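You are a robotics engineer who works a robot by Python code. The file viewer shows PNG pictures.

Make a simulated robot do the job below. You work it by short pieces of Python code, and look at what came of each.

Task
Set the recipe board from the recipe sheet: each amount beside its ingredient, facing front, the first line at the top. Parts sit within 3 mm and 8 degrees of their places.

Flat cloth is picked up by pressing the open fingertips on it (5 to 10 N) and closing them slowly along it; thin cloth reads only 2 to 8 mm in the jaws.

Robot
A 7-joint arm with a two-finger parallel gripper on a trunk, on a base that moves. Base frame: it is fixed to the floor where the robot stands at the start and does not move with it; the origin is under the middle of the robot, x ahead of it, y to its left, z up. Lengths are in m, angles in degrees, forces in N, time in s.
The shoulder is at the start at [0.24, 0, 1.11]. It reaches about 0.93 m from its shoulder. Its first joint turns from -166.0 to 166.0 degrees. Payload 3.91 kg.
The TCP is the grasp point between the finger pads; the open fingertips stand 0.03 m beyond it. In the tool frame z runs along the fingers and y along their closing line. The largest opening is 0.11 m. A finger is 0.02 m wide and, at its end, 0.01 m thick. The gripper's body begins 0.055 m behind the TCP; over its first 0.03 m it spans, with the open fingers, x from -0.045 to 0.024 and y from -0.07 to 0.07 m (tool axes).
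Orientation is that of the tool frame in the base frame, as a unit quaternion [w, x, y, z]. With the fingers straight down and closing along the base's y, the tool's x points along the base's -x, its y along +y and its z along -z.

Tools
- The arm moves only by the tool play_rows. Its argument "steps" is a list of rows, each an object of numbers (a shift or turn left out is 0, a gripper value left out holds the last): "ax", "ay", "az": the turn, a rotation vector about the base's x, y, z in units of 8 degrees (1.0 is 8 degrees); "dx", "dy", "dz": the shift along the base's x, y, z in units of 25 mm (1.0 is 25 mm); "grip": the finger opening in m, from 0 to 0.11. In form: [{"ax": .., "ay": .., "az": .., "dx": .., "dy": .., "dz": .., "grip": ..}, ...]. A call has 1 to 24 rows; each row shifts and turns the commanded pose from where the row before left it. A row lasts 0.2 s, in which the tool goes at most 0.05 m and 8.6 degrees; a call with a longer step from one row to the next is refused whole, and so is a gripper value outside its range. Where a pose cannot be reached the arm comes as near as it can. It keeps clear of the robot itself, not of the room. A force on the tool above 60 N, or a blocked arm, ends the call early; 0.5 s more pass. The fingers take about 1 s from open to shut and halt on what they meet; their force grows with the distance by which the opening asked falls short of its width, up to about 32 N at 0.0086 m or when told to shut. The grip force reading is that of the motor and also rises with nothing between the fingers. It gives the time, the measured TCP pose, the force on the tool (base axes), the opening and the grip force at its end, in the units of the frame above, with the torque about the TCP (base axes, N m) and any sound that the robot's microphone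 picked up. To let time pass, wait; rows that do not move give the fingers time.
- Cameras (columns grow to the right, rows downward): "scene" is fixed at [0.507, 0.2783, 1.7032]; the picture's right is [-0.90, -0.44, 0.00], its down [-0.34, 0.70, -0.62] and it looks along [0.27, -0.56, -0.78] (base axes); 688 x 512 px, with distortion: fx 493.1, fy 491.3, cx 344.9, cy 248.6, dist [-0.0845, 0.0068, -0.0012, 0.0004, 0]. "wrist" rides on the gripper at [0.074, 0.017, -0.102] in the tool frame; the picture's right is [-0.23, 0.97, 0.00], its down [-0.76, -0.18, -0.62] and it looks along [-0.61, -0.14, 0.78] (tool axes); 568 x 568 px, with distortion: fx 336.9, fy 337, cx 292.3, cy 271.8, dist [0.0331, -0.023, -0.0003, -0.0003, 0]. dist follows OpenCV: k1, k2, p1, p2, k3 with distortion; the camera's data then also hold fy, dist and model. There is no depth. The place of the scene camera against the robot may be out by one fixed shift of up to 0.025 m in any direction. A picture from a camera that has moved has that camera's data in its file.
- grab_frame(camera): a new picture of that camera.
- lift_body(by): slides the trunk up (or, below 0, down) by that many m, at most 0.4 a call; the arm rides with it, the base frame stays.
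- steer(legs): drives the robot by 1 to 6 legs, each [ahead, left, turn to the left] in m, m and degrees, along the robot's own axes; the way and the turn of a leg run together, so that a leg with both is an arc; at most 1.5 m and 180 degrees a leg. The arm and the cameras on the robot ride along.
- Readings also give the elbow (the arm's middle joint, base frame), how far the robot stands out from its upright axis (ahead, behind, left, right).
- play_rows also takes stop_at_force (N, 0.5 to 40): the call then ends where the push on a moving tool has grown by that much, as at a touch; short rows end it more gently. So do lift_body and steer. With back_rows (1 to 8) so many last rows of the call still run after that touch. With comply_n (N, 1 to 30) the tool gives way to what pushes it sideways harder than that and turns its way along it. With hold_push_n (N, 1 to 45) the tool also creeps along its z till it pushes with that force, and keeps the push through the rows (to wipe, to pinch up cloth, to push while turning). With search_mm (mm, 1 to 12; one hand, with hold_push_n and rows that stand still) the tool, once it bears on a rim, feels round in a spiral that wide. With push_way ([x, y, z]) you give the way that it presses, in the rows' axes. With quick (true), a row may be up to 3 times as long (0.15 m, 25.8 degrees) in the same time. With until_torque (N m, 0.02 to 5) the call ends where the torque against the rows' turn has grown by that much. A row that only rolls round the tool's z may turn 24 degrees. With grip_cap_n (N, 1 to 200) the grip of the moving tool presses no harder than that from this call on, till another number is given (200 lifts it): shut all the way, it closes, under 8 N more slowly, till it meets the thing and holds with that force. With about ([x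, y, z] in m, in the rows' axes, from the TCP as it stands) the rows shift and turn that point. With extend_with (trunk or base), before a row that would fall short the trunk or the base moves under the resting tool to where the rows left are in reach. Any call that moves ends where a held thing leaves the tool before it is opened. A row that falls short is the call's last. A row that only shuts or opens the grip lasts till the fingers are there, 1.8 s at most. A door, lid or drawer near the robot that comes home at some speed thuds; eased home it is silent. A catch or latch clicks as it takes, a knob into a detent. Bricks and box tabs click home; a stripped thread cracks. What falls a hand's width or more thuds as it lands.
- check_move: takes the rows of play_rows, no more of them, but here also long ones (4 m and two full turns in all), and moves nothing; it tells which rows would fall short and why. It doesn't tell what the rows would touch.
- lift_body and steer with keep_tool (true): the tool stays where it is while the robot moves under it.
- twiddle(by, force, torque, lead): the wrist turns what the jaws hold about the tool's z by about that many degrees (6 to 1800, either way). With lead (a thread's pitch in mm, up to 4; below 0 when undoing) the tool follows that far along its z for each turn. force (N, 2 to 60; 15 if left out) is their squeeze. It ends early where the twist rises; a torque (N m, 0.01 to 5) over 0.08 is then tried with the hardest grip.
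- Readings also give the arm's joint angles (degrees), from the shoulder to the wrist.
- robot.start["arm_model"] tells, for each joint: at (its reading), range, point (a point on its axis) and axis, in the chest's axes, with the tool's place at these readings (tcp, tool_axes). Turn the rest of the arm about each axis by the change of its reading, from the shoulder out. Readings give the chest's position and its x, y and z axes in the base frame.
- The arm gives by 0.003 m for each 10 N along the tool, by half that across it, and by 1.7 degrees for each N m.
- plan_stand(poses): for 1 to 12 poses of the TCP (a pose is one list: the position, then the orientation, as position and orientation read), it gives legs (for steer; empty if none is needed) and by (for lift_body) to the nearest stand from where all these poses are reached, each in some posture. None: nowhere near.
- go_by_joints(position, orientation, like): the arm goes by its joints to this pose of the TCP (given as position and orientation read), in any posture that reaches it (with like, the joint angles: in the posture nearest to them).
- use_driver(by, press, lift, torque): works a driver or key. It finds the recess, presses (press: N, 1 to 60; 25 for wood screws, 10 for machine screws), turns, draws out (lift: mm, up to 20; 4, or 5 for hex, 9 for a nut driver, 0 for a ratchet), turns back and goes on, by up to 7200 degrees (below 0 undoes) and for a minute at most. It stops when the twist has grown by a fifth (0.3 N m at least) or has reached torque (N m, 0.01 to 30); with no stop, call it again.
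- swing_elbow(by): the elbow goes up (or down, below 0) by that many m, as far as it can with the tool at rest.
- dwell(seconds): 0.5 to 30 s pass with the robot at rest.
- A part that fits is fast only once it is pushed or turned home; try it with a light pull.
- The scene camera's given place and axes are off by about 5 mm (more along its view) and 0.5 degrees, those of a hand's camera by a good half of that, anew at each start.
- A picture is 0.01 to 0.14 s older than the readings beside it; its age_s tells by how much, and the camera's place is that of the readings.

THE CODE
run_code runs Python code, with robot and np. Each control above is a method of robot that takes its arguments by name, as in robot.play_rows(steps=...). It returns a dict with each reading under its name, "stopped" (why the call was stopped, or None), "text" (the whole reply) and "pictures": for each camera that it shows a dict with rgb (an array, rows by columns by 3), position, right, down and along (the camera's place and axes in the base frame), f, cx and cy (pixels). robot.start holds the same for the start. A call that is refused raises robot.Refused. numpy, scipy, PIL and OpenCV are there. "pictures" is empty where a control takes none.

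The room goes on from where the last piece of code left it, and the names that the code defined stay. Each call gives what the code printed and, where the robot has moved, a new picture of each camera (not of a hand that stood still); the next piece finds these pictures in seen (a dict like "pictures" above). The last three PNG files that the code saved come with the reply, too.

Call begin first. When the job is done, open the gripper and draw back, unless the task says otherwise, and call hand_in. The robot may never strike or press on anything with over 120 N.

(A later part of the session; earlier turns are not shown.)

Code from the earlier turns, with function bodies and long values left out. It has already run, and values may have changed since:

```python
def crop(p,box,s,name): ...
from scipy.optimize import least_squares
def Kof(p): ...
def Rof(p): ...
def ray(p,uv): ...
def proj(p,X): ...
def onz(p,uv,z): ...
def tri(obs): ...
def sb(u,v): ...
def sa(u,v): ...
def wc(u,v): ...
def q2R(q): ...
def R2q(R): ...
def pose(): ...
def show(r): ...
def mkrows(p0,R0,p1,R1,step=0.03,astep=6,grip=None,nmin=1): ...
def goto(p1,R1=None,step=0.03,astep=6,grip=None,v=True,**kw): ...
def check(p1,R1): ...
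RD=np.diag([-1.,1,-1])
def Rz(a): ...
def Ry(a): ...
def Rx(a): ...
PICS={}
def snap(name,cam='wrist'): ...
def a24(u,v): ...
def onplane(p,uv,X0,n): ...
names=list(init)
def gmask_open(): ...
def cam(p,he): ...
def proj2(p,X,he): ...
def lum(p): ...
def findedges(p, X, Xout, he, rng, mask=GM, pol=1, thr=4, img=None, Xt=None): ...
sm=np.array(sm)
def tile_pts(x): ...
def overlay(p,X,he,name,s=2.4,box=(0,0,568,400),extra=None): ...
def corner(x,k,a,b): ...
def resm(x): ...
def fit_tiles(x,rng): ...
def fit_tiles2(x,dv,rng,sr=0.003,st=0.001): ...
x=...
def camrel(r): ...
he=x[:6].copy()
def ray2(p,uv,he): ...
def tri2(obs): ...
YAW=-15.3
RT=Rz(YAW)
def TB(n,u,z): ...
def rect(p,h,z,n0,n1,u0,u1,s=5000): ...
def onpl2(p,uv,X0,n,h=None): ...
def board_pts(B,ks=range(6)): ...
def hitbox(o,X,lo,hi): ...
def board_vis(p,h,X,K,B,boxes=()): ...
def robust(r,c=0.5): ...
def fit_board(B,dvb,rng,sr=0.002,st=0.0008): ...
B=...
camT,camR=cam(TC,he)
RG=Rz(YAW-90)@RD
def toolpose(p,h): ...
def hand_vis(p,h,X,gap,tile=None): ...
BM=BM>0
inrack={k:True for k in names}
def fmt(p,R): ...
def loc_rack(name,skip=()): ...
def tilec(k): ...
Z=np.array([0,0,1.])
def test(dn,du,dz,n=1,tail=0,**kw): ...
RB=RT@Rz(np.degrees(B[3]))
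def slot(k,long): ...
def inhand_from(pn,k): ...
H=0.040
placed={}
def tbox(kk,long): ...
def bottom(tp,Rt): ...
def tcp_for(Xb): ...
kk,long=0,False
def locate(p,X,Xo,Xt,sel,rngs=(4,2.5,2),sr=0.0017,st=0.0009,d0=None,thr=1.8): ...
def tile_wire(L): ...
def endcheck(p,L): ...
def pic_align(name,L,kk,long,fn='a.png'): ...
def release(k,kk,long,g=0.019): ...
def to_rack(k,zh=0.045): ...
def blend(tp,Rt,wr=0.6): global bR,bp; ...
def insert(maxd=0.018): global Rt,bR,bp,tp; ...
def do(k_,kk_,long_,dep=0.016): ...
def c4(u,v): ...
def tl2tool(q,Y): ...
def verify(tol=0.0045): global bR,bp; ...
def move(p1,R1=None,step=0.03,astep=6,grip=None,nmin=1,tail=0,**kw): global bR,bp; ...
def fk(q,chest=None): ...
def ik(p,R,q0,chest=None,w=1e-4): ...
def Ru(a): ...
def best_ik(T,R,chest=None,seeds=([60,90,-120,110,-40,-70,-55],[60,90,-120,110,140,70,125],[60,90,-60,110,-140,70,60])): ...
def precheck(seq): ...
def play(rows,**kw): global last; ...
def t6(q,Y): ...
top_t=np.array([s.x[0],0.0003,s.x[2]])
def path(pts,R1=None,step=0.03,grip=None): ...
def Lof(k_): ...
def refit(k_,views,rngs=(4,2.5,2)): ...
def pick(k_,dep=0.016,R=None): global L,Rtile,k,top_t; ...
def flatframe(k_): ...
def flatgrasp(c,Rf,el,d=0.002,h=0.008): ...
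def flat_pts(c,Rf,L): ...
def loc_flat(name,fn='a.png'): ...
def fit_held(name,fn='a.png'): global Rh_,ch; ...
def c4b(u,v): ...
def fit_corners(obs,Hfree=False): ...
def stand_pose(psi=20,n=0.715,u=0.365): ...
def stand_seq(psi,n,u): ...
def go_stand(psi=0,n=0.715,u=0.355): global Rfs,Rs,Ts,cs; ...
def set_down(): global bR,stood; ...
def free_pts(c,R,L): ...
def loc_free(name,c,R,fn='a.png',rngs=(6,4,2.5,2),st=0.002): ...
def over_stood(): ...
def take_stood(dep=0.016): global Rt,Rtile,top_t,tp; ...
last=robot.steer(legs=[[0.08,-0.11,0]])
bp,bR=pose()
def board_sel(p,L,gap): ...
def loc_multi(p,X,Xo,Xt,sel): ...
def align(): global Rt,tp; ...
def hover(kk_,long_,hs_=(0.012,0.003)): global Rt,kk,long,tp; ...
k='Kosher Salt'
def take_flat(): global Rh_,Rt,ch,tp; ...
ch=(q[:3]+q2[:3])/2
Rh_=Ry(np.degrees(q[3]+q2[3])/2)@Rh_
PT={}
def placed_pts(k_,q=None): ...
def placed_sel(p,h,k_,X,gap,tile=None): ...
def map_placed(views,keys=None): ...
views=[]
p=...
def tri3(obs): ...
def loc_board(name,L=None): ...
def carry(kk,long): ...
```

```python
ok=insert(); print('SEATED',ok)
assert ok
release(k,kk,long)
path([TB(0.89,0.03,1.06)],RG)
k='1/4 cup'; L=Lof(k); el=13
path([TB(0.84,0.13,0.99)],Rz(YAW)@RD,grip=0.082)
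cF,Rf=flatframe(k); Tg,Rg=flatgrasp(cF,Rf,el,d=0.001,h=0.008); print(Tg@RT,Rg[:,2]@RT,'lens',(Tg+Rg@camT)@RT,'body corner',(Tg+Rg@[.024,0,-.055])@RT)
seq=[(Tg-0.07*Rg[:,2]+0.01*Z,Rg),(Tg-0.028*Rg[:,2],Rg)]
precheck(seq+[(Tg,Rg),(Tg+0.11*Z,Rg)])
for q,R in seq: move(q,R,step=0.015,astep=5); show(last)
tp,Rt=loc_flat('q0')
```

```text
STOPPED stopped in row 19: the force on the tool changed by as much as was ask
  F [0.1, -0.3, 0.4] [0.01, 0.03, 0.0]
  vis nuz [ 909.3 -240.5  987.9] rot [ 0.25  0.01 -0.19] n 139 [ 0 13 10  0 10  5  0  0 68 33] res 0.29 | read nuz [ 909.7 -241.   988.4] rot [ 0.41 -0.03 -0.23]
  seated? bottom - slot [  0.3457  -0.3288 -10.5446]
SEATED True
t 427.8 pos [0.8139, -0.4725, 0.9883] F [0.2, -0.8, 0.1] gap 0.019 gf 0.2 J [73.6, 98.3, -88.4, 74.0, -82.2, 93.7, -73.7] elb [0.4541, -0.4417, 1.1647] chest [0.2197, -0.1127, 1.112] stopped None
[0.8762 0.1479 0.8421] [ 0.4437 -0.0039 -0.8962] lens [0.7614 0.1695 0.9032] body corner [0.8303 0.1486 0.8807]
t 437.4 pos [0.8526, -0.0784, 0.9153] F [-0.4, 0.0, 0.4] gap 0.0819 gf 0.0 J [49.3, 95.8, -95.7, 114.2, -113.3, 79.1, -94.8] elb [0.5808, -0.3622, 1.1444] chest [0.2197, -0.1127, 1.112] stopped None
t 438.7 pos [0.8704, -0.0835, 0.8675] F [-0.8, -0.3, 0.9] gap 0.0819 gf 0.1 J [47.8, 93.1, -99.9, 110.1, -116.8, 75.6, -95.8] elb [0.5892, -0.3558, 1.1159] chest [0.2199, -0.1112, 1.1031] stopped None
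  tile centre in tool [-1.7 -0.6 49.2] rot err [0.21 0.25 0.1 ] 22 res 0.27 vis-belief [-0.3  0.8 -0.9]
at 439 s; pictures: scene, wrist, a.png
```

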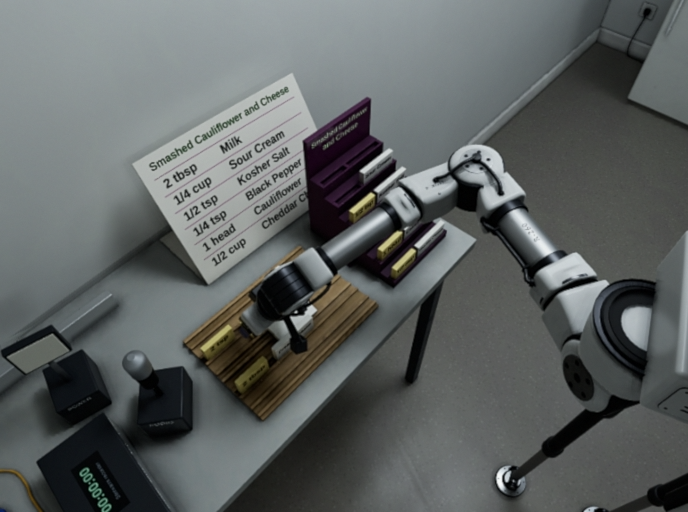

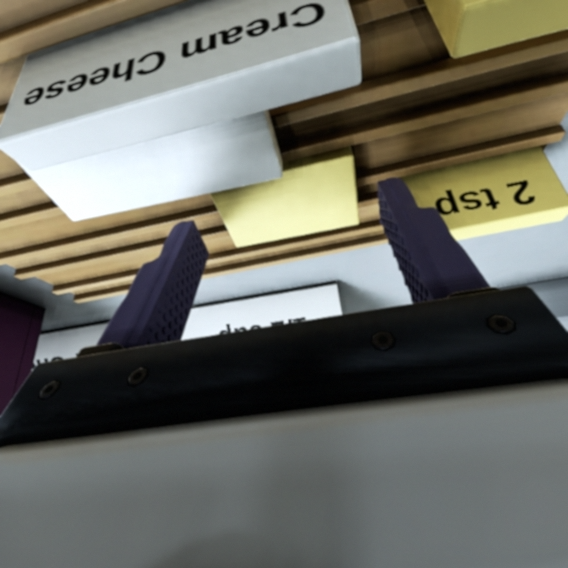

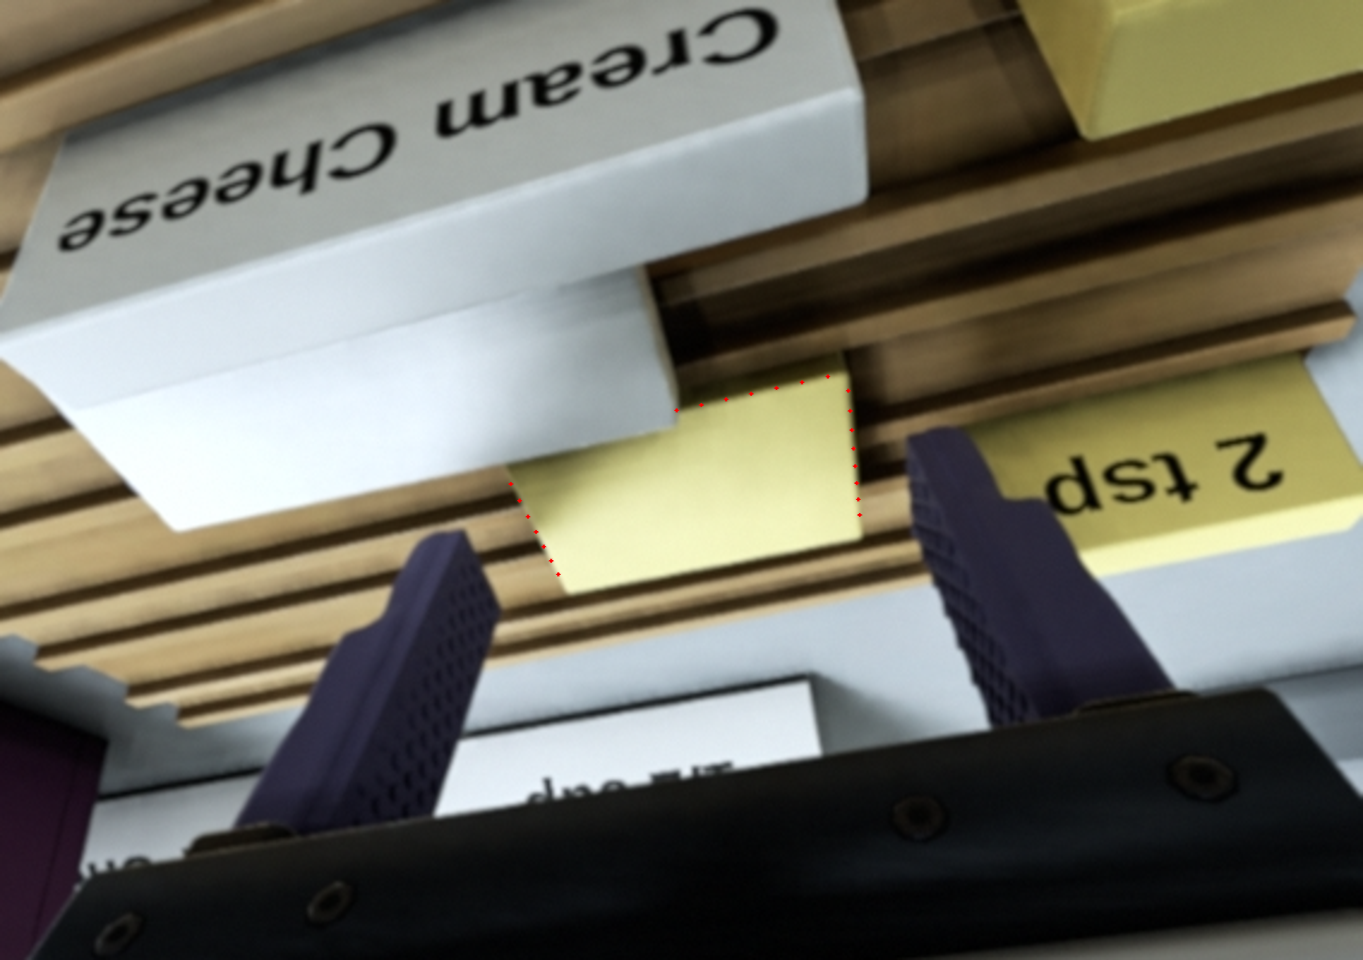

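```python
take_flat()
```

```text
t 441.0 pos [0.8839, -0.0882, 0.8433] F [-0.4, 0.7, 1.1] gap 0.0819 gf 0.2 J [47.1, 91.2, -102.1, 107.2, -119.2, 73.0, -96.4] elb [0.5899, -0.3517, 1.1039] chest [0.2201, -0.1111, 1.1031] stopped None
  tile centre in tool [-0.2 -0.1 23. ] rot err [-0.04 -0.06  0.21] 20 res 0.29 vis-belief [0.1 0.1 1.2]
t 442.1 pos [0.8838, -0.0881, 0.8434] F [0.7, 0.3, -0.2] gap 0.0687 gf 32.1 J [47.1, 91.2, -102.1, 107.2, -119.2, 73.0, -96.4] elb [0.5899, -0.3517, 1.1039] chest [0.22, -0.1112, 1.1031] stopped None
t 445.4 pos [0.8839, -0.0888, 0.9532] F [0.5, 0.6, -0.2] gap 0.0687 gf 32.0 J [48.4, 100.0, -92.2, 108.0, -107.1, 78.6, -100.6] elb [0.5783, -0.3506, 1.163] chest [0.2201, -0.1111, 1.1031] stopped None
at 445 s; pictures: scene, wrist, b.png, a.png
```

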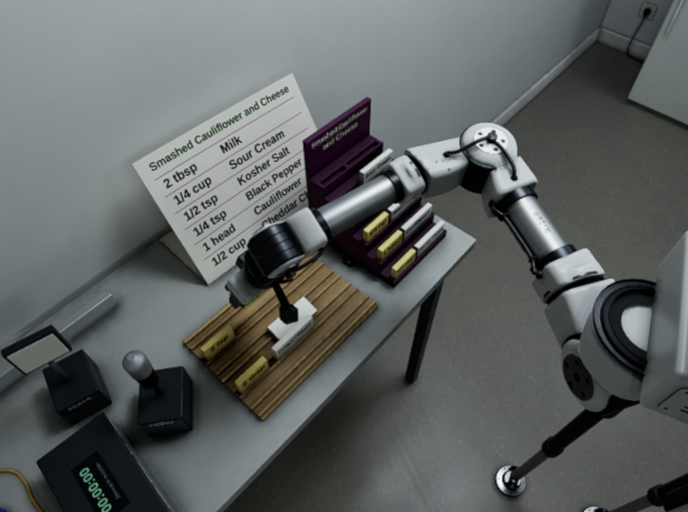

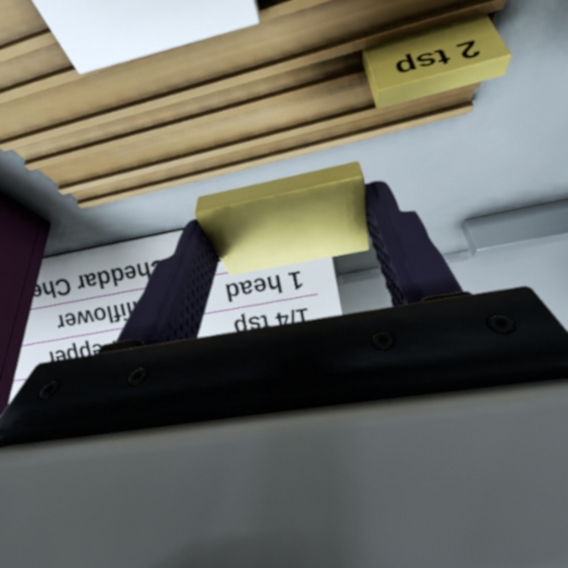

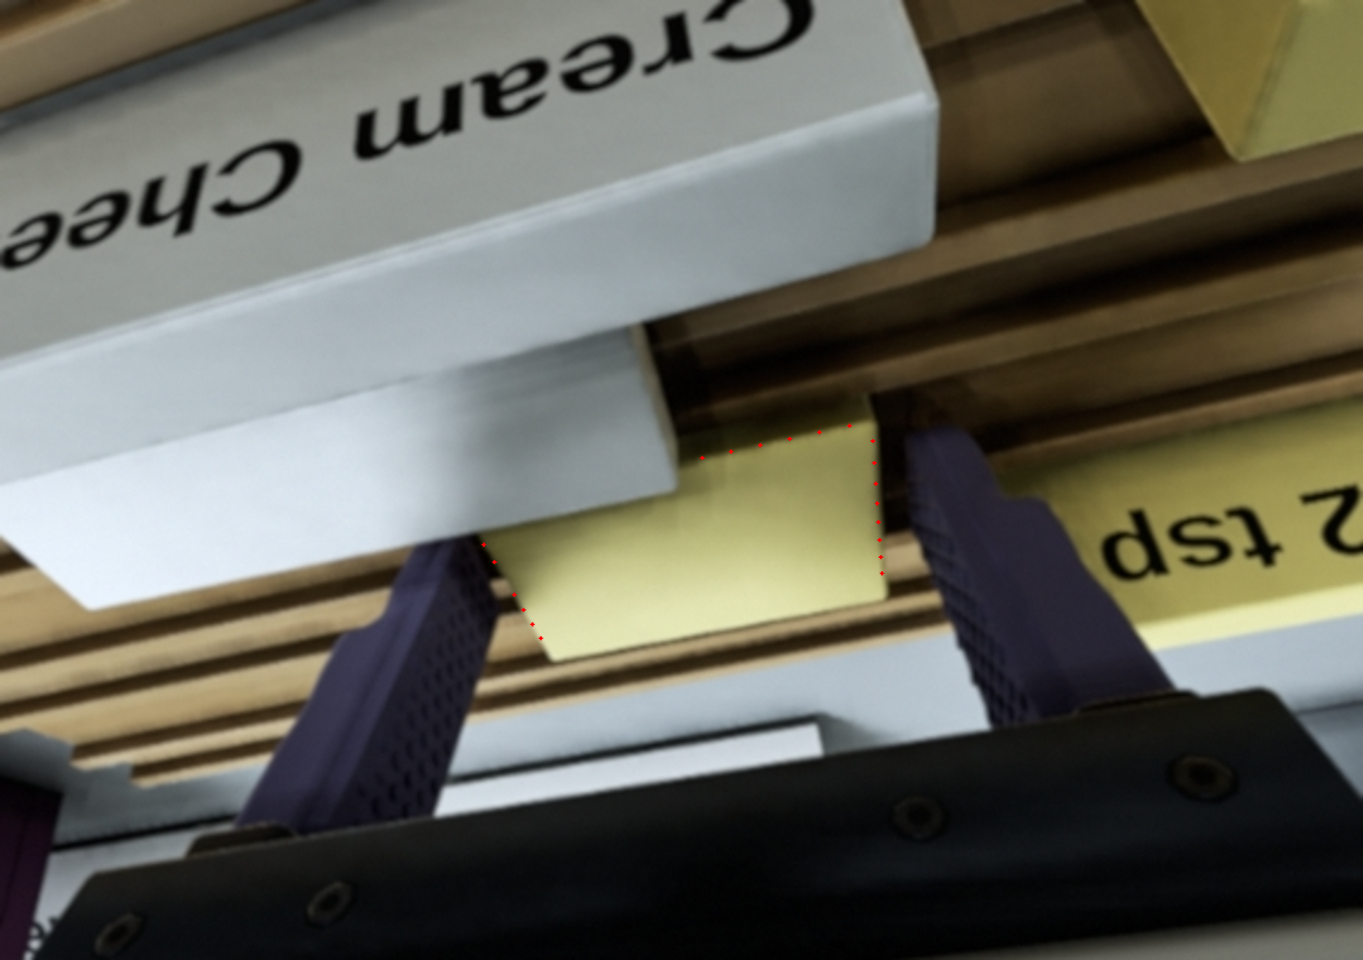

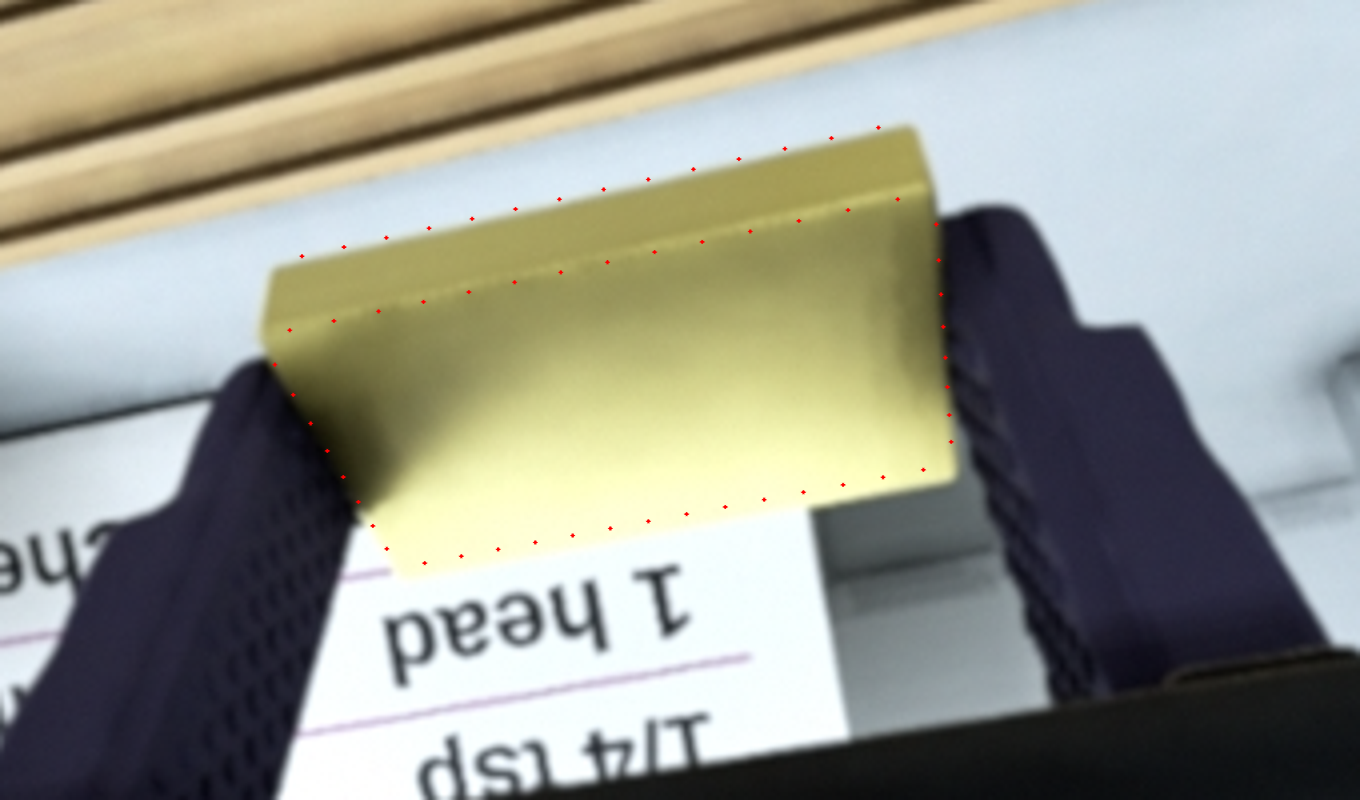

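```python
obs=[((-1,-1,0),(262,338)),((-1,1,0),(931,184)),((1,-1,0),(403,582)),((1,1,0),(957,479)),((-1,-1,1),(273,269)),((-1,1,1),(913,124))]
print(ch*1000); q=fit_corners(obs); q2=fit_corners(obs,True)
ch=(q[:3]+q2[:3])/2; ch[1]=0; Rh_=Ry(np.degrees(q[3]+q2[3])/2)@Rh_
PSI=12
go_stand(PSI,0.718,0.355)
fit_held('q3','b.png')
set_down()
RR=Rz(YAW-270+PSI)@RD
over_stood()
tp,Rt=loc_free('w0_',stood,RR)
```

```text
[-1.5408  0.     23.6016]
[-1.9  0.  22.9] -4.0 0.040000123340601136 [-0.5 -0.9  0.6  1.3 -1.2 -0.  -0.1 -0.2  1.  -0.6 -0.   0.3  0. ]
[-2.3  0.  23.3] -2.9 0.040967636827820134 [-0.5 -0.8  0.6  1.4 -0.5  0.1 -0.3  0.1  0.7 -0.9 -0.1 -0.1  0. ]
t 459.8 pos [0.761, 0.1545, 0.8401] F [-0.5, 0.4, -1.1] gap 0.0687 gf 31.7 J [-4.7, 98.4, -136.1, 117.4, -160.7, 108.7, 144.1] elb [0.6764, -0.0575, 1.1323] chest [0.2196, -0.111, 1.107] stopped None
STOPPED stopped in row 20: the force on the tool changed by as much as was ask
t 464.3 pos [0.7609, 0.1551, 0.8265] F [1.2, 0.3, 0.3] gap 0.0687 gf 32.5 J [-5.2, 96.6, -137.2, 115.9, -161.7, 108.6, 144.6] elb [0.6764, -0.0555, 1.1241] chest [0.2196, -0.1109, 1.1069] stopped stopped in row 20: the force on the tool changed by as much as was asked; the commanded pose now lies on the row's line, as far along as the tool got
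  back-face centre [714.9 355.1 820.6]
t 465.1 pos [0.7609, 0.155, 0.8265] F [0.2, -0.4, 0.4] gap 0.0838 gf 0.0 J [-5.2, 96.6, -137.2, 115.9, -161.7, 108.6, 144.6] elb [0.6764, -0.0555, 1.1241] chest [0.2196, -0.1109, 1.1069] stopped None
t 468.6 pos [0.7262, 0.1575, 0.9029] F [1.3, -0.5, 0.9] gap 0.0838 gf 0.2 J [-4.2, 104.9, -130.1, 126.4, -154.1, 113.5, 143.2] elb [0.6714, -0.0589, 1.1767] chest [0.2209, -0.1109, 1.1086] stopped None
t 476.1 pos [0.7898, 0.1533, 0.8899] F [0.5, -0.9, -0.5] gap 0.0326 gf 0.1 J [16.6, 100.0, -101.6, 94.6, -81.0, 77.9, 169.3] elb [0.6704, -0.1791, 1.1668] chest [0.2203, -0.1116, 1.1101] stopped None
  tile top in tool [ 1.1  2.3 48.5] rot err [ 0.13  0.14 -0.08] 20 res 0.17 vis-belief [ 1.9  1.6 -1.5]
at 476 s; pictures: scene, wrist, b.png, a.png
```

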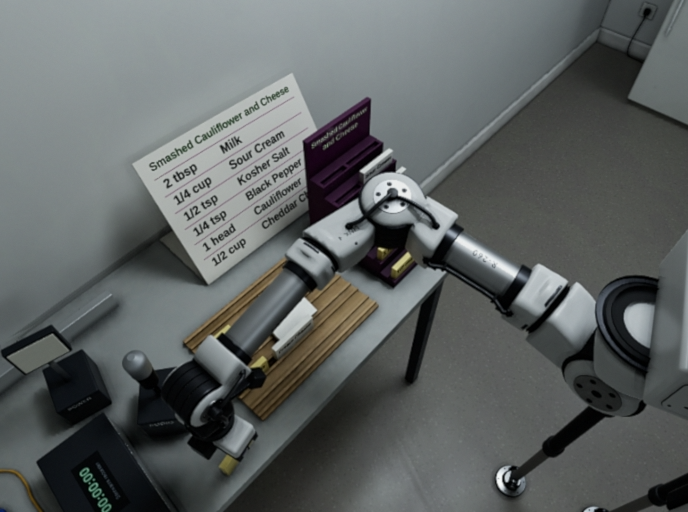

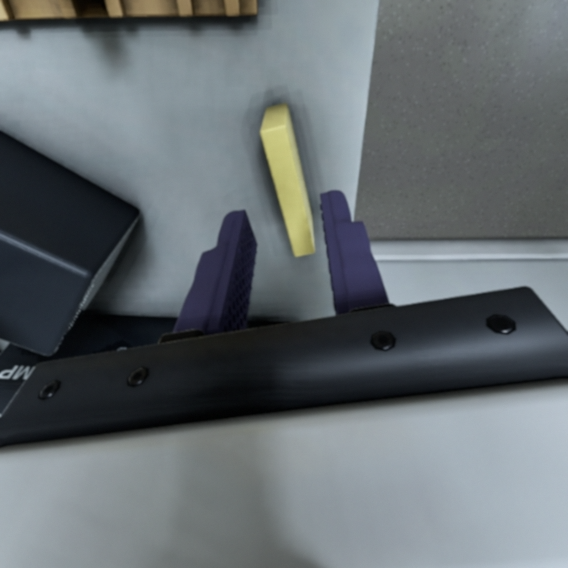

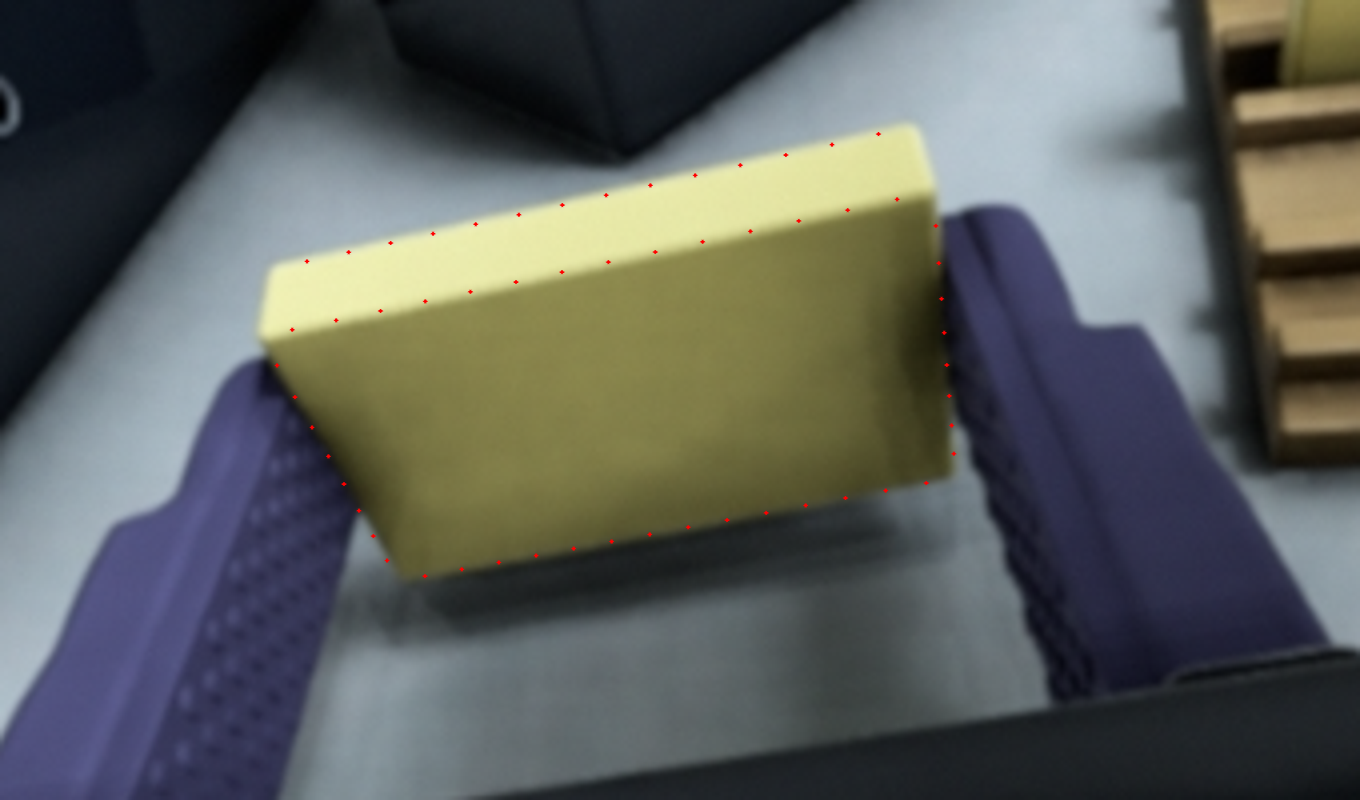

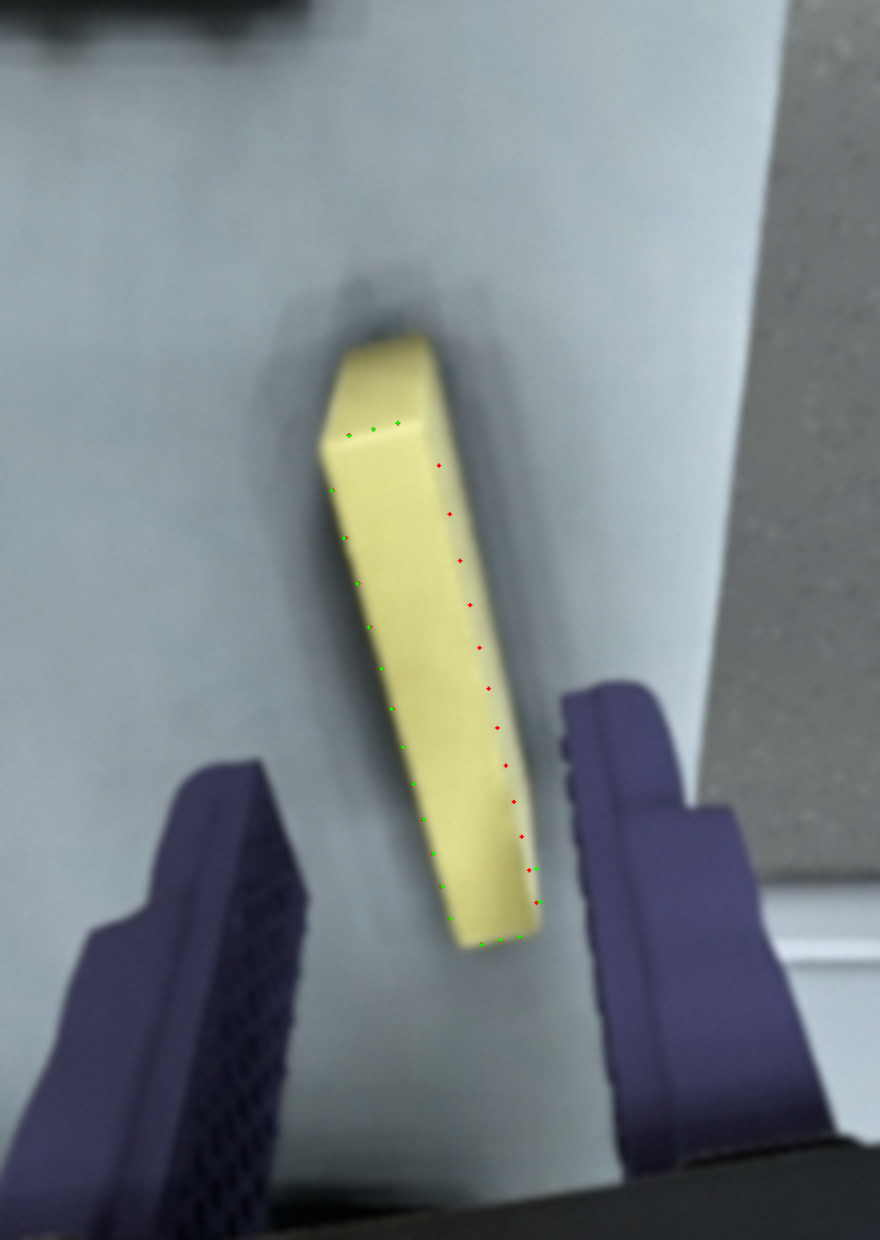

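```python
def align():
    global tp,Rt
    for i in range(10):
        tp,Rt=loc_board('p1',L); e=(bottom(tp,Rt)-slot(kk,long))@RB; ec=endcheck(PICS['p1'],L); print('  bottom - slot',(e*1000).round(2),'end',ec)
        if abs(e[0])<0.0006 and abs(e[1])<0.00038: break
        assert abs(e[:2]).max()<0.003 and i<9
        move(bp-RB@[e[0]*.6,e[1]*.6,0],tail=1)
    pic_align('p1',L,kk,long)
take_stood(0.014); carry(4,False); hover(4,False)
ok=insert(); print('SEATED',ok)
if ok: release(k,kk,long)
else: pic_align('p2',L,kk,long,'b.png')
```

```text
tile top in tool [ 0.2 -0.2 15.9] rot err [ 0.15  0.04 -0.04] 20 res 0.25 vis-belief [-0.2  0.1 -0.1]
t 479.6 pos [0.7886, 0.1522, 0.8572] F [0.9, 0.7, 0.4] gap 0.0108 gf 32.1 J [16.6, 97.5, -104.1, 94.8, -83.3, 75.2, 169.6] elb [0.6743, -0.1784, 1.1485] chest [0.2202, -0.1117, 1.1101] stopped None
t 489.0 pos [0.7585, -0.1042, 0.9707] F [0.1, 0.3, -0.4] gap 0.0107 gf 31.8 J [57.2, 95.0, -82.7, 115.5, -82.3, 94.4, -15.6] elb [0.5421, -0.3949, 1.1426] chest [0.2194, -0.1125, 1.1068] stopped None
t 493.4 pos [0.8379, -0.3819, 1.0444] F [0.2, 0.2, 0.1] gap 0.0107 gf 31.7 J [67.9, 100.6, -81.3, 79.1, -81.2, 100.3, -61.8] elb [0.4864, -0.4246, 1.1785] chest [0.2189, -0.1116, 1.1087] stopped None
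  vis nuz [ 907.8 -147.  1012.1] rot [-0.08 -0.25 -0.29] n 154 [ 0 11 16 10  5  5  0 10 71 26] res 0.21 | read nuz [ 908.8 -147.4 1011.7] rot [-0.16 -0.02 -0.23]
  bottom - slot [-1.16 -0.35 13.74] end -0.07503663213806883
  vis nuz [ 909.  -146.3 1001.2] rot [-0.08 -0.22 -0.3 ] n 149 [ 0 10 14  5  5  5  0  9 71 30] res 0.19 | read nuz [ 909.4 -146.3 1000.8] rot [-0.16 -0.02 -0.23]
  bottom - slot [-0.02 -0.02  2.89] end 0.20850623034475574
STOPPED stopped in row 17: the force on the tool changed by as much as was ask
  F [-0.2, 1.1, 0.0] [-0.03, 0.04, 0.0]
  vis nuz [ 909.2 -146.4  989.4] rot [-0.13 -0.23 -0.24] n 142 [ 0  9  9  5  5  5  0  8 70 31] res 0.22 | read nuz [ 908.9 -146.3  990.1] rot [-0.16 -0.02 -0.23]
  seated? bottom - slot [ 0.2195 -0.1531 -8.9213]
SEATED True
t 501.0 pos [0.838, -0.381, 0.9901] F [-0.8, 0.3, -0.8] gap 0.0189 gf 0.0 J [68.7, 96.5, -84.8, 81.8, -84.4, 96.0, -60.8] elb [0.4843, -0.4287, 1.1532] chest [0.2188, -0.1117, 1.1087] stopped None
at 503 s; pictures: scene, wrist, b.png, a.png
```

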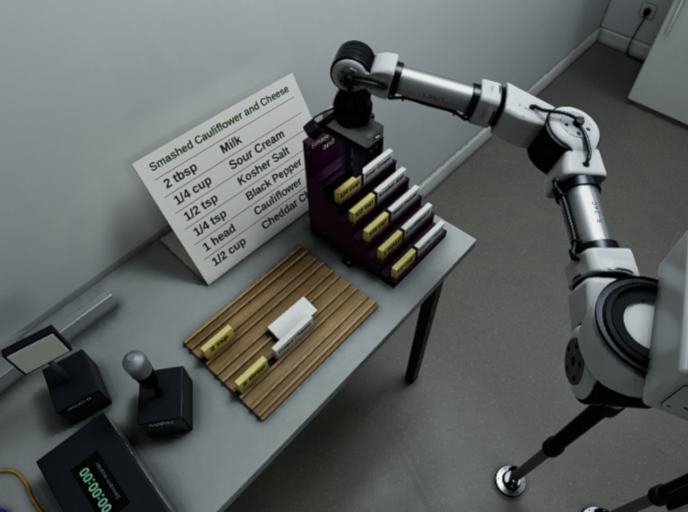

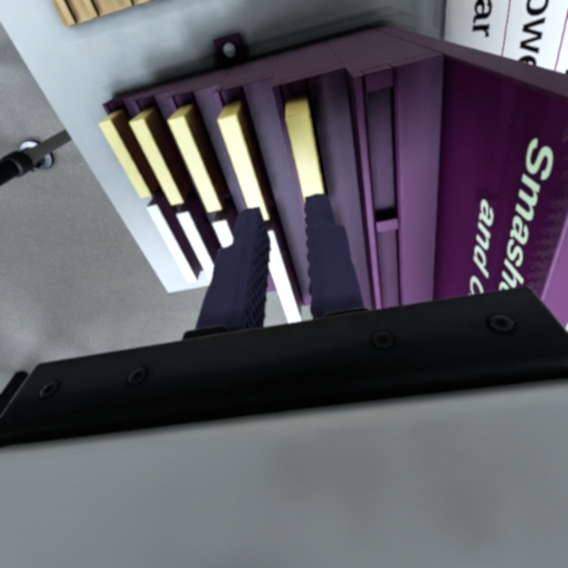

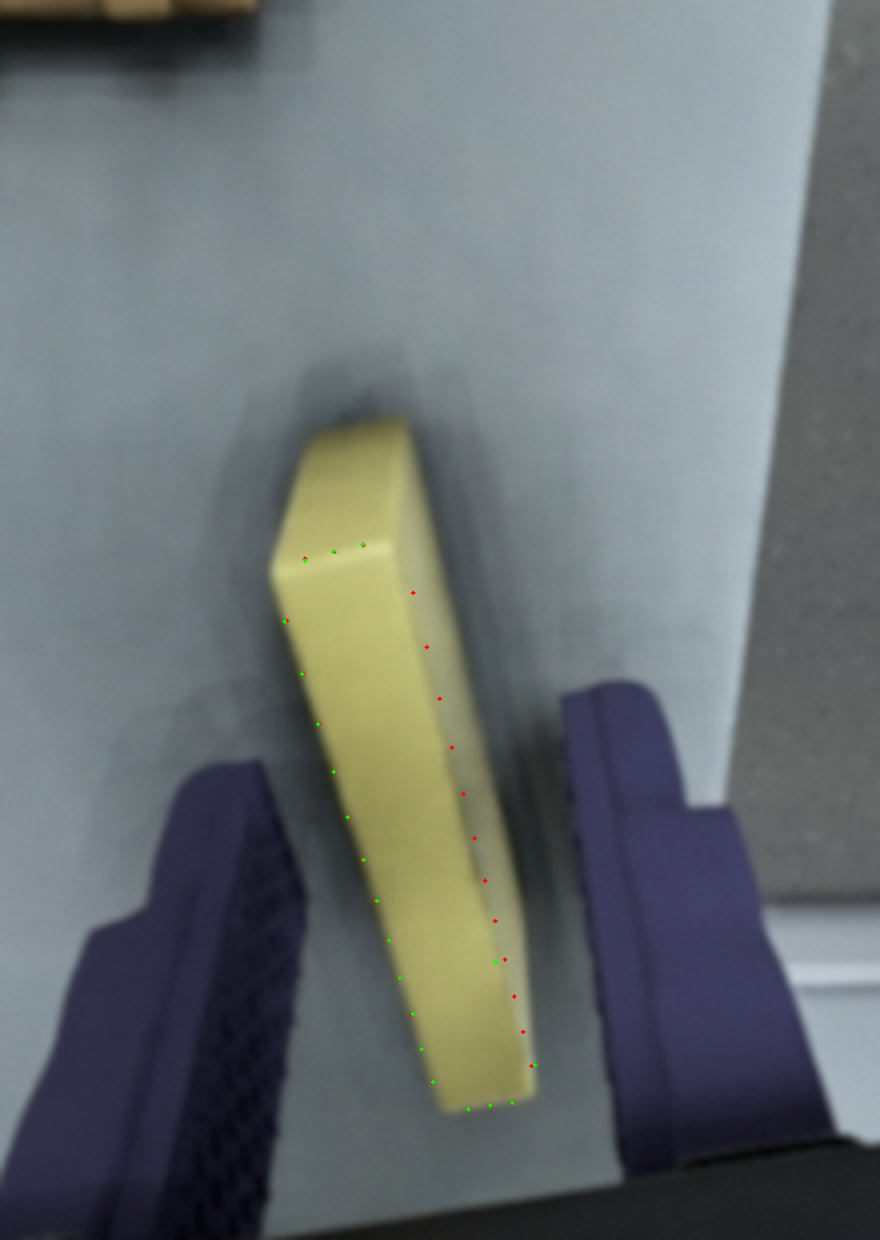

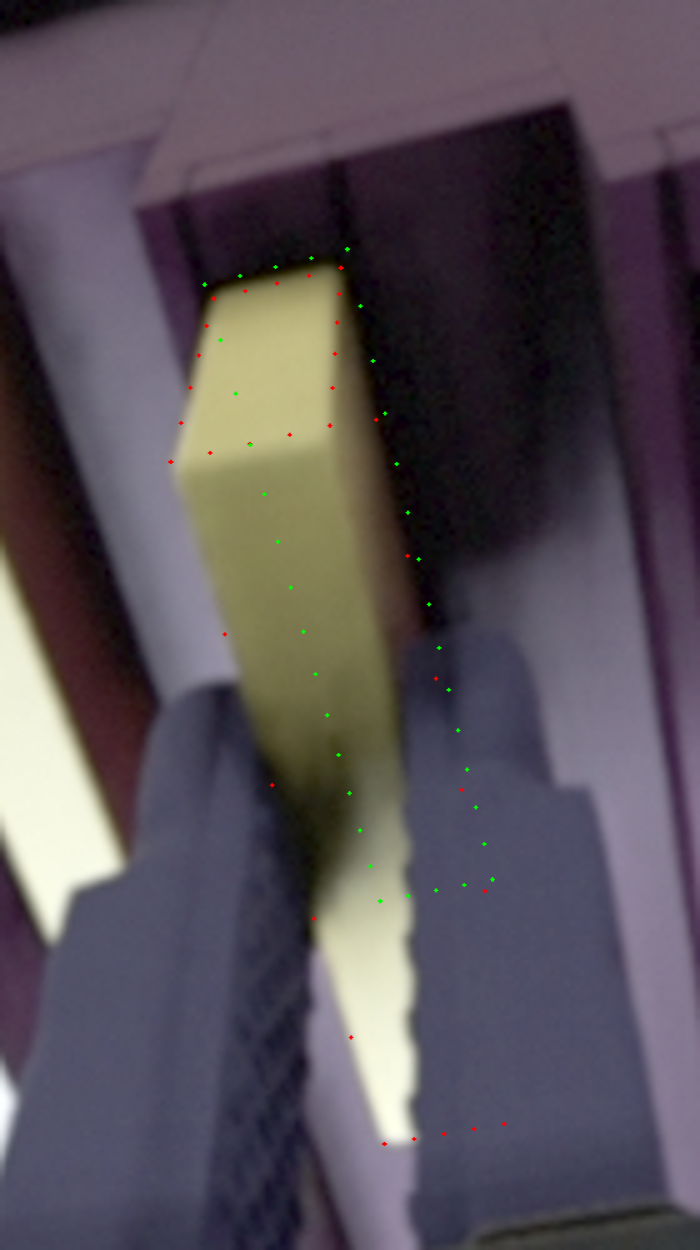

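```python
views=[]
for i,T in enumerate([TB(0.897,-0.16,1.045),TB(0.897,-0.235,1.045),TB(0.88,-0.11,1.06)]):
    path([T],RG,grip=0.05); loc_board('mp%d'%i); views.append('mp%d'%i)
map_placed(views,['Sour Cream','1/4 cup'])
path([TB(0.87,0.03,1.06)],RG)
k='Milk'; L=Lof(k); el=12
path([TB(0.81,0.10,0.99)],Rz(YAW)@RD,grip=0.11)
cF,Rf=flatframe(k); Tg,Rg=flatgrasp(cF,Rf,el,d=0.0025,h=0.008); print(Tg@RT,Rg[:,2]@RT,'lens',(Tg+Rg@camT)@RT,'body corner',(Tg+Rg@[.024,0,-.055])@RT)
for z_ in(0.0,-0.005,-0.01): print('finger front edge',(Tg+Rg@[.011,.06,z_])@RT)
seq=[(Tg-0.08*Rg[:,2]+0.01*Z,Rg),(Tg-0.05*Rg[:,2],Rg)]
precheck(seq+[(Tg,Rg),(Tg+0.11*Z,Rg)])
for q,R in seq: move(q,R,step=0.015,astep=5); show(last)
p=snap('q_'); X,Xo,Xt=tile_pts(x); sel=np.repeat([inrack[k_] for k_ in names],len(sm))&hand_vis(p,he,X,0.11)
overlay(p,np.r_[X[sel],flat_pts(cF,Rf,L)[0]],he,'a.png')
```

```text
vis nuz [ 897.  -160.2 1044.3] rot [ 0.27  0.12 -0.21] n 190 [ 7  9 54  5  5  0  0  0 74 36] res 0.14 | read nuz [ 897.4 -160.8 1045. ] rot [ 0.3   0.2  -0.14]
  vis nuz [ 896.3 -234.6 1044.3] rot [ 0.3   0.19 -0.11] n 170 [ 7  8 32  0  5  5  0  0 80 33] res 0.19 | read nuz [ 896.6 -234.8 1044.5] rot [ 0.37  0.29 -0.07]
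  vis nuz [ 879.8 -109.9 1060. ] rot [ 0.16 -0.01 -0.25] n 207 [ 4 19 50  5  1  0  0 30 65 33] res 0.16 | read nuz [ 881.1 -109.8 1060.1] rot [ 0.21  0.27 -0.23]
Sour Cream      dn,du,dz mm [ 0.26 -0.06  0.54] yaw 0.07 53 0.33
1/4 cup         dn,du,dz mm [-0.07 -0.08  1.17] yaw 0.01 55 0.43
[0.8289 0.1028 0.844 ] [ 0.4071 -0.0035 -0.9134] lens [0.7168 0.1252 0.9098] body corner [0.7846 0.1037 0.8845]
finger front edge [0.8205 0.1631 0.84  ]
finger front edge [0.8184 0.1631 0.8446]
finger front edge [0.8164 0.1631 0.8492]
t 512.8 pos [0.7957, -0.1117, 0.9266] F [-0.8, -0.3, 0.4] gap 0.1099 gf 0.0 J [59.1, 92.8, -90.4, 124.9, -111.7, 84.8, -96.0] elb [0.5361, -0.4025, 1.1232] chest [0.2195, -0.1113, 1.1074] stopped None
t 513.8 pos [0.8071, -0.1164, 0.8881] F [0.1, -0.4, 0.6] gap 0.1099 gf 0.0 J [58.4, 90.6, -94.4, 122.4, -115.6, 82.3, -96.7] elb [0.5421, -0.3973, 1.1029] chest [0.2196, -0.1122, 1.1024] stopped None
at 514 s; pictures: scene, wrist, a.png
```

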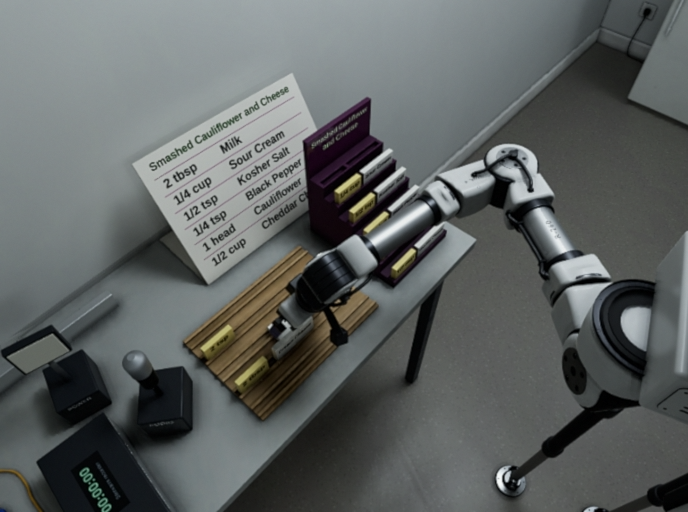

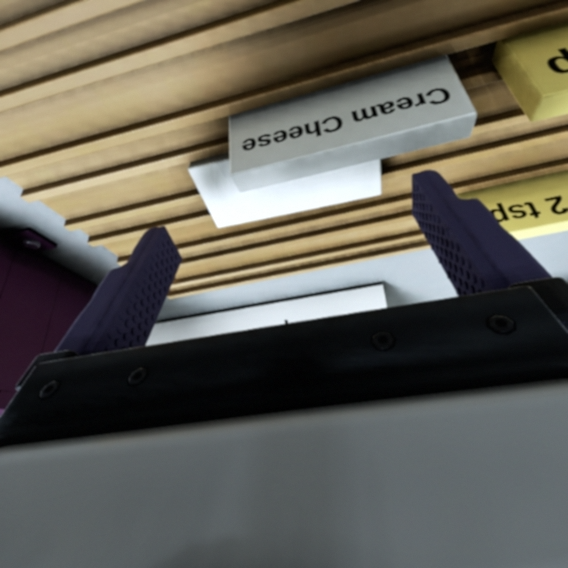

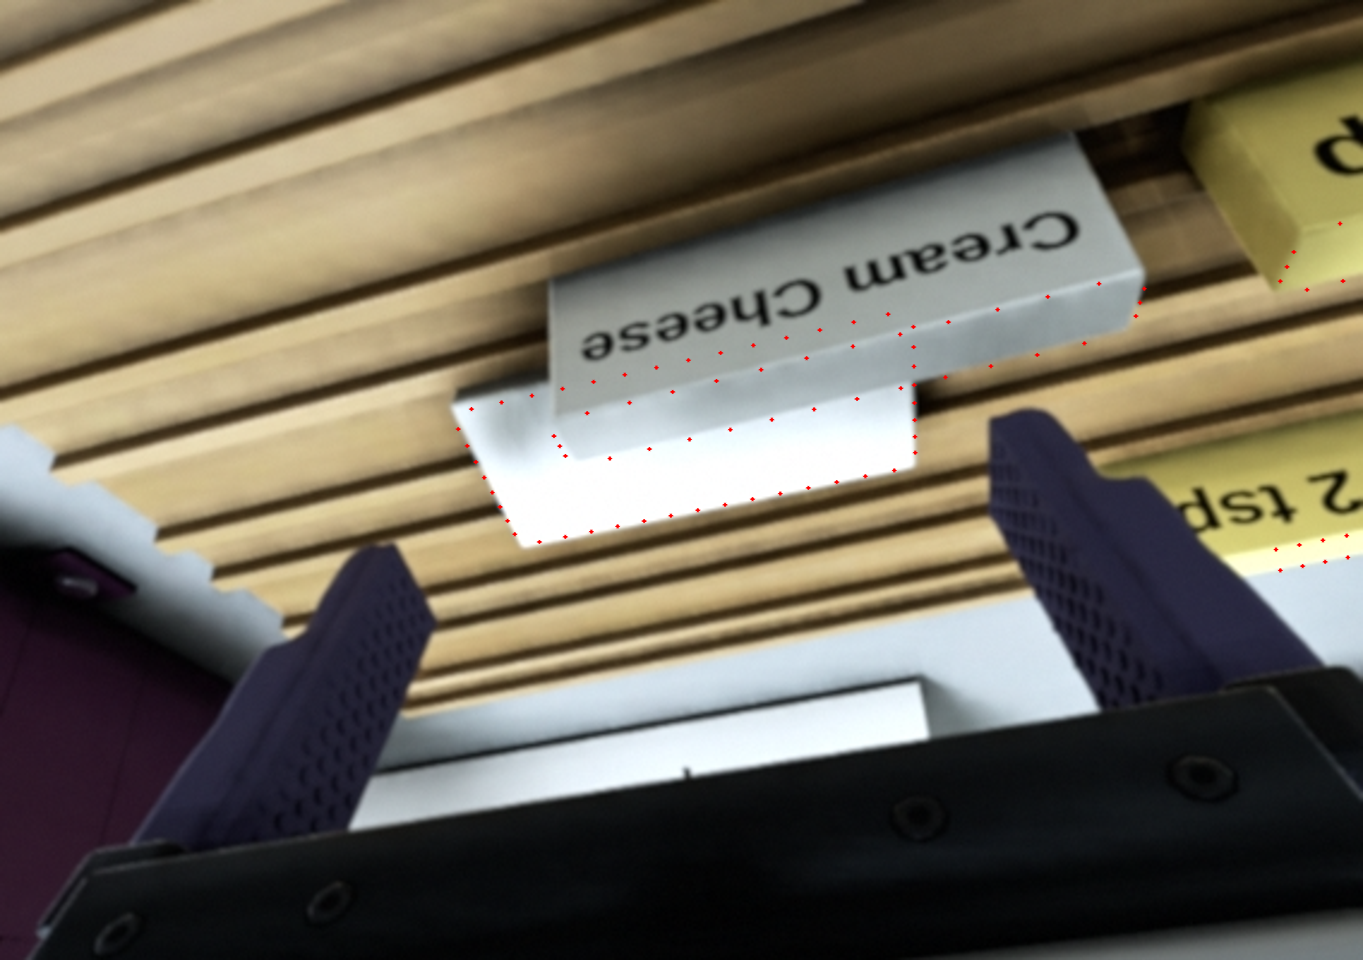

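```python
tp,Rt=loc_flat('q0'); blend(tp,Rt,0.3)
r=move(Tg-0.022*Rg[:,2]+TB(0.001,0,0),Rg,step=0.004,stop_at_force=3); assert not r['stopped']; show(last)
tp,Rt=loc_flat('q0')
take_flat()
```

```text
tile centre in tool [-0.8  0.8 70.3] rot err [-0.02  0.11 -0.15] 26 res 0.20 vis-belief [-0.8 -0.8 -1.9]
t 515.6 pos [0.8192, -0.1177, 0.8652] F [-0.1, 0.1, -0.5] gap 0.1099 gf 0.1 J [57.4, 89.0, -97.2, 119.7, -118.1, 80.0, -97.5] elb [0.542, -0.3966, 1.0922] chest [0.2199, -0.1122, 1.1024] stopped None
  tile centre in tool [ 1.  -0.3 43. ] rot err [-0.02  0.25 -0.2 ] 24 res 0.20 vis-belief [-0.4  0.3 -0.4]
t 517.6 pos [0.8273, -0.1197, 0.8441] F [0.4, 0.6, -0.5] gap 0.1099 gf 0.1 J [56.8, 87.7, -99.5, 117.5, -120.2, 78.1, -97.9] elb [0.5442, -0.393, 1.0792] chest [0.2198, -0.1122, 1.1024] stopped None
  tile centre in tool [ 0.5  0.1 21. ] rot err [-0.08  0.21 -0.25] 23 res 0.30 vis-belief [ 0.1 -0.2 -0.7]
t 518.7 pos [0.8271, -0.1198, 0.8438] F [-0.1, -0.1, 0.1] gap 0.0989 gf 32.0 J [56.7, 87.8, -99.5, 117.5, -120.2, 78.2, -97.6] elb [0.5442, -0.393, 1.0792] chest [0.2198, -0.1122, 1.1024] stopped None
t 521.8 pos [0.8268, -0.1201, 0.955] F [-0.1, 0.4, -0.3] gap 0.0989 gf 32.4 J [57.5, 96.4, -87.6, 118.3, -106.5, 83.9, -100.8] elb [0.5392, -0.3951, 1.1443] chest [0.2198, -0.1123, 1.1024] stopped None
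at 522 s; pictures: scene, wrist, b.png, a.png
```

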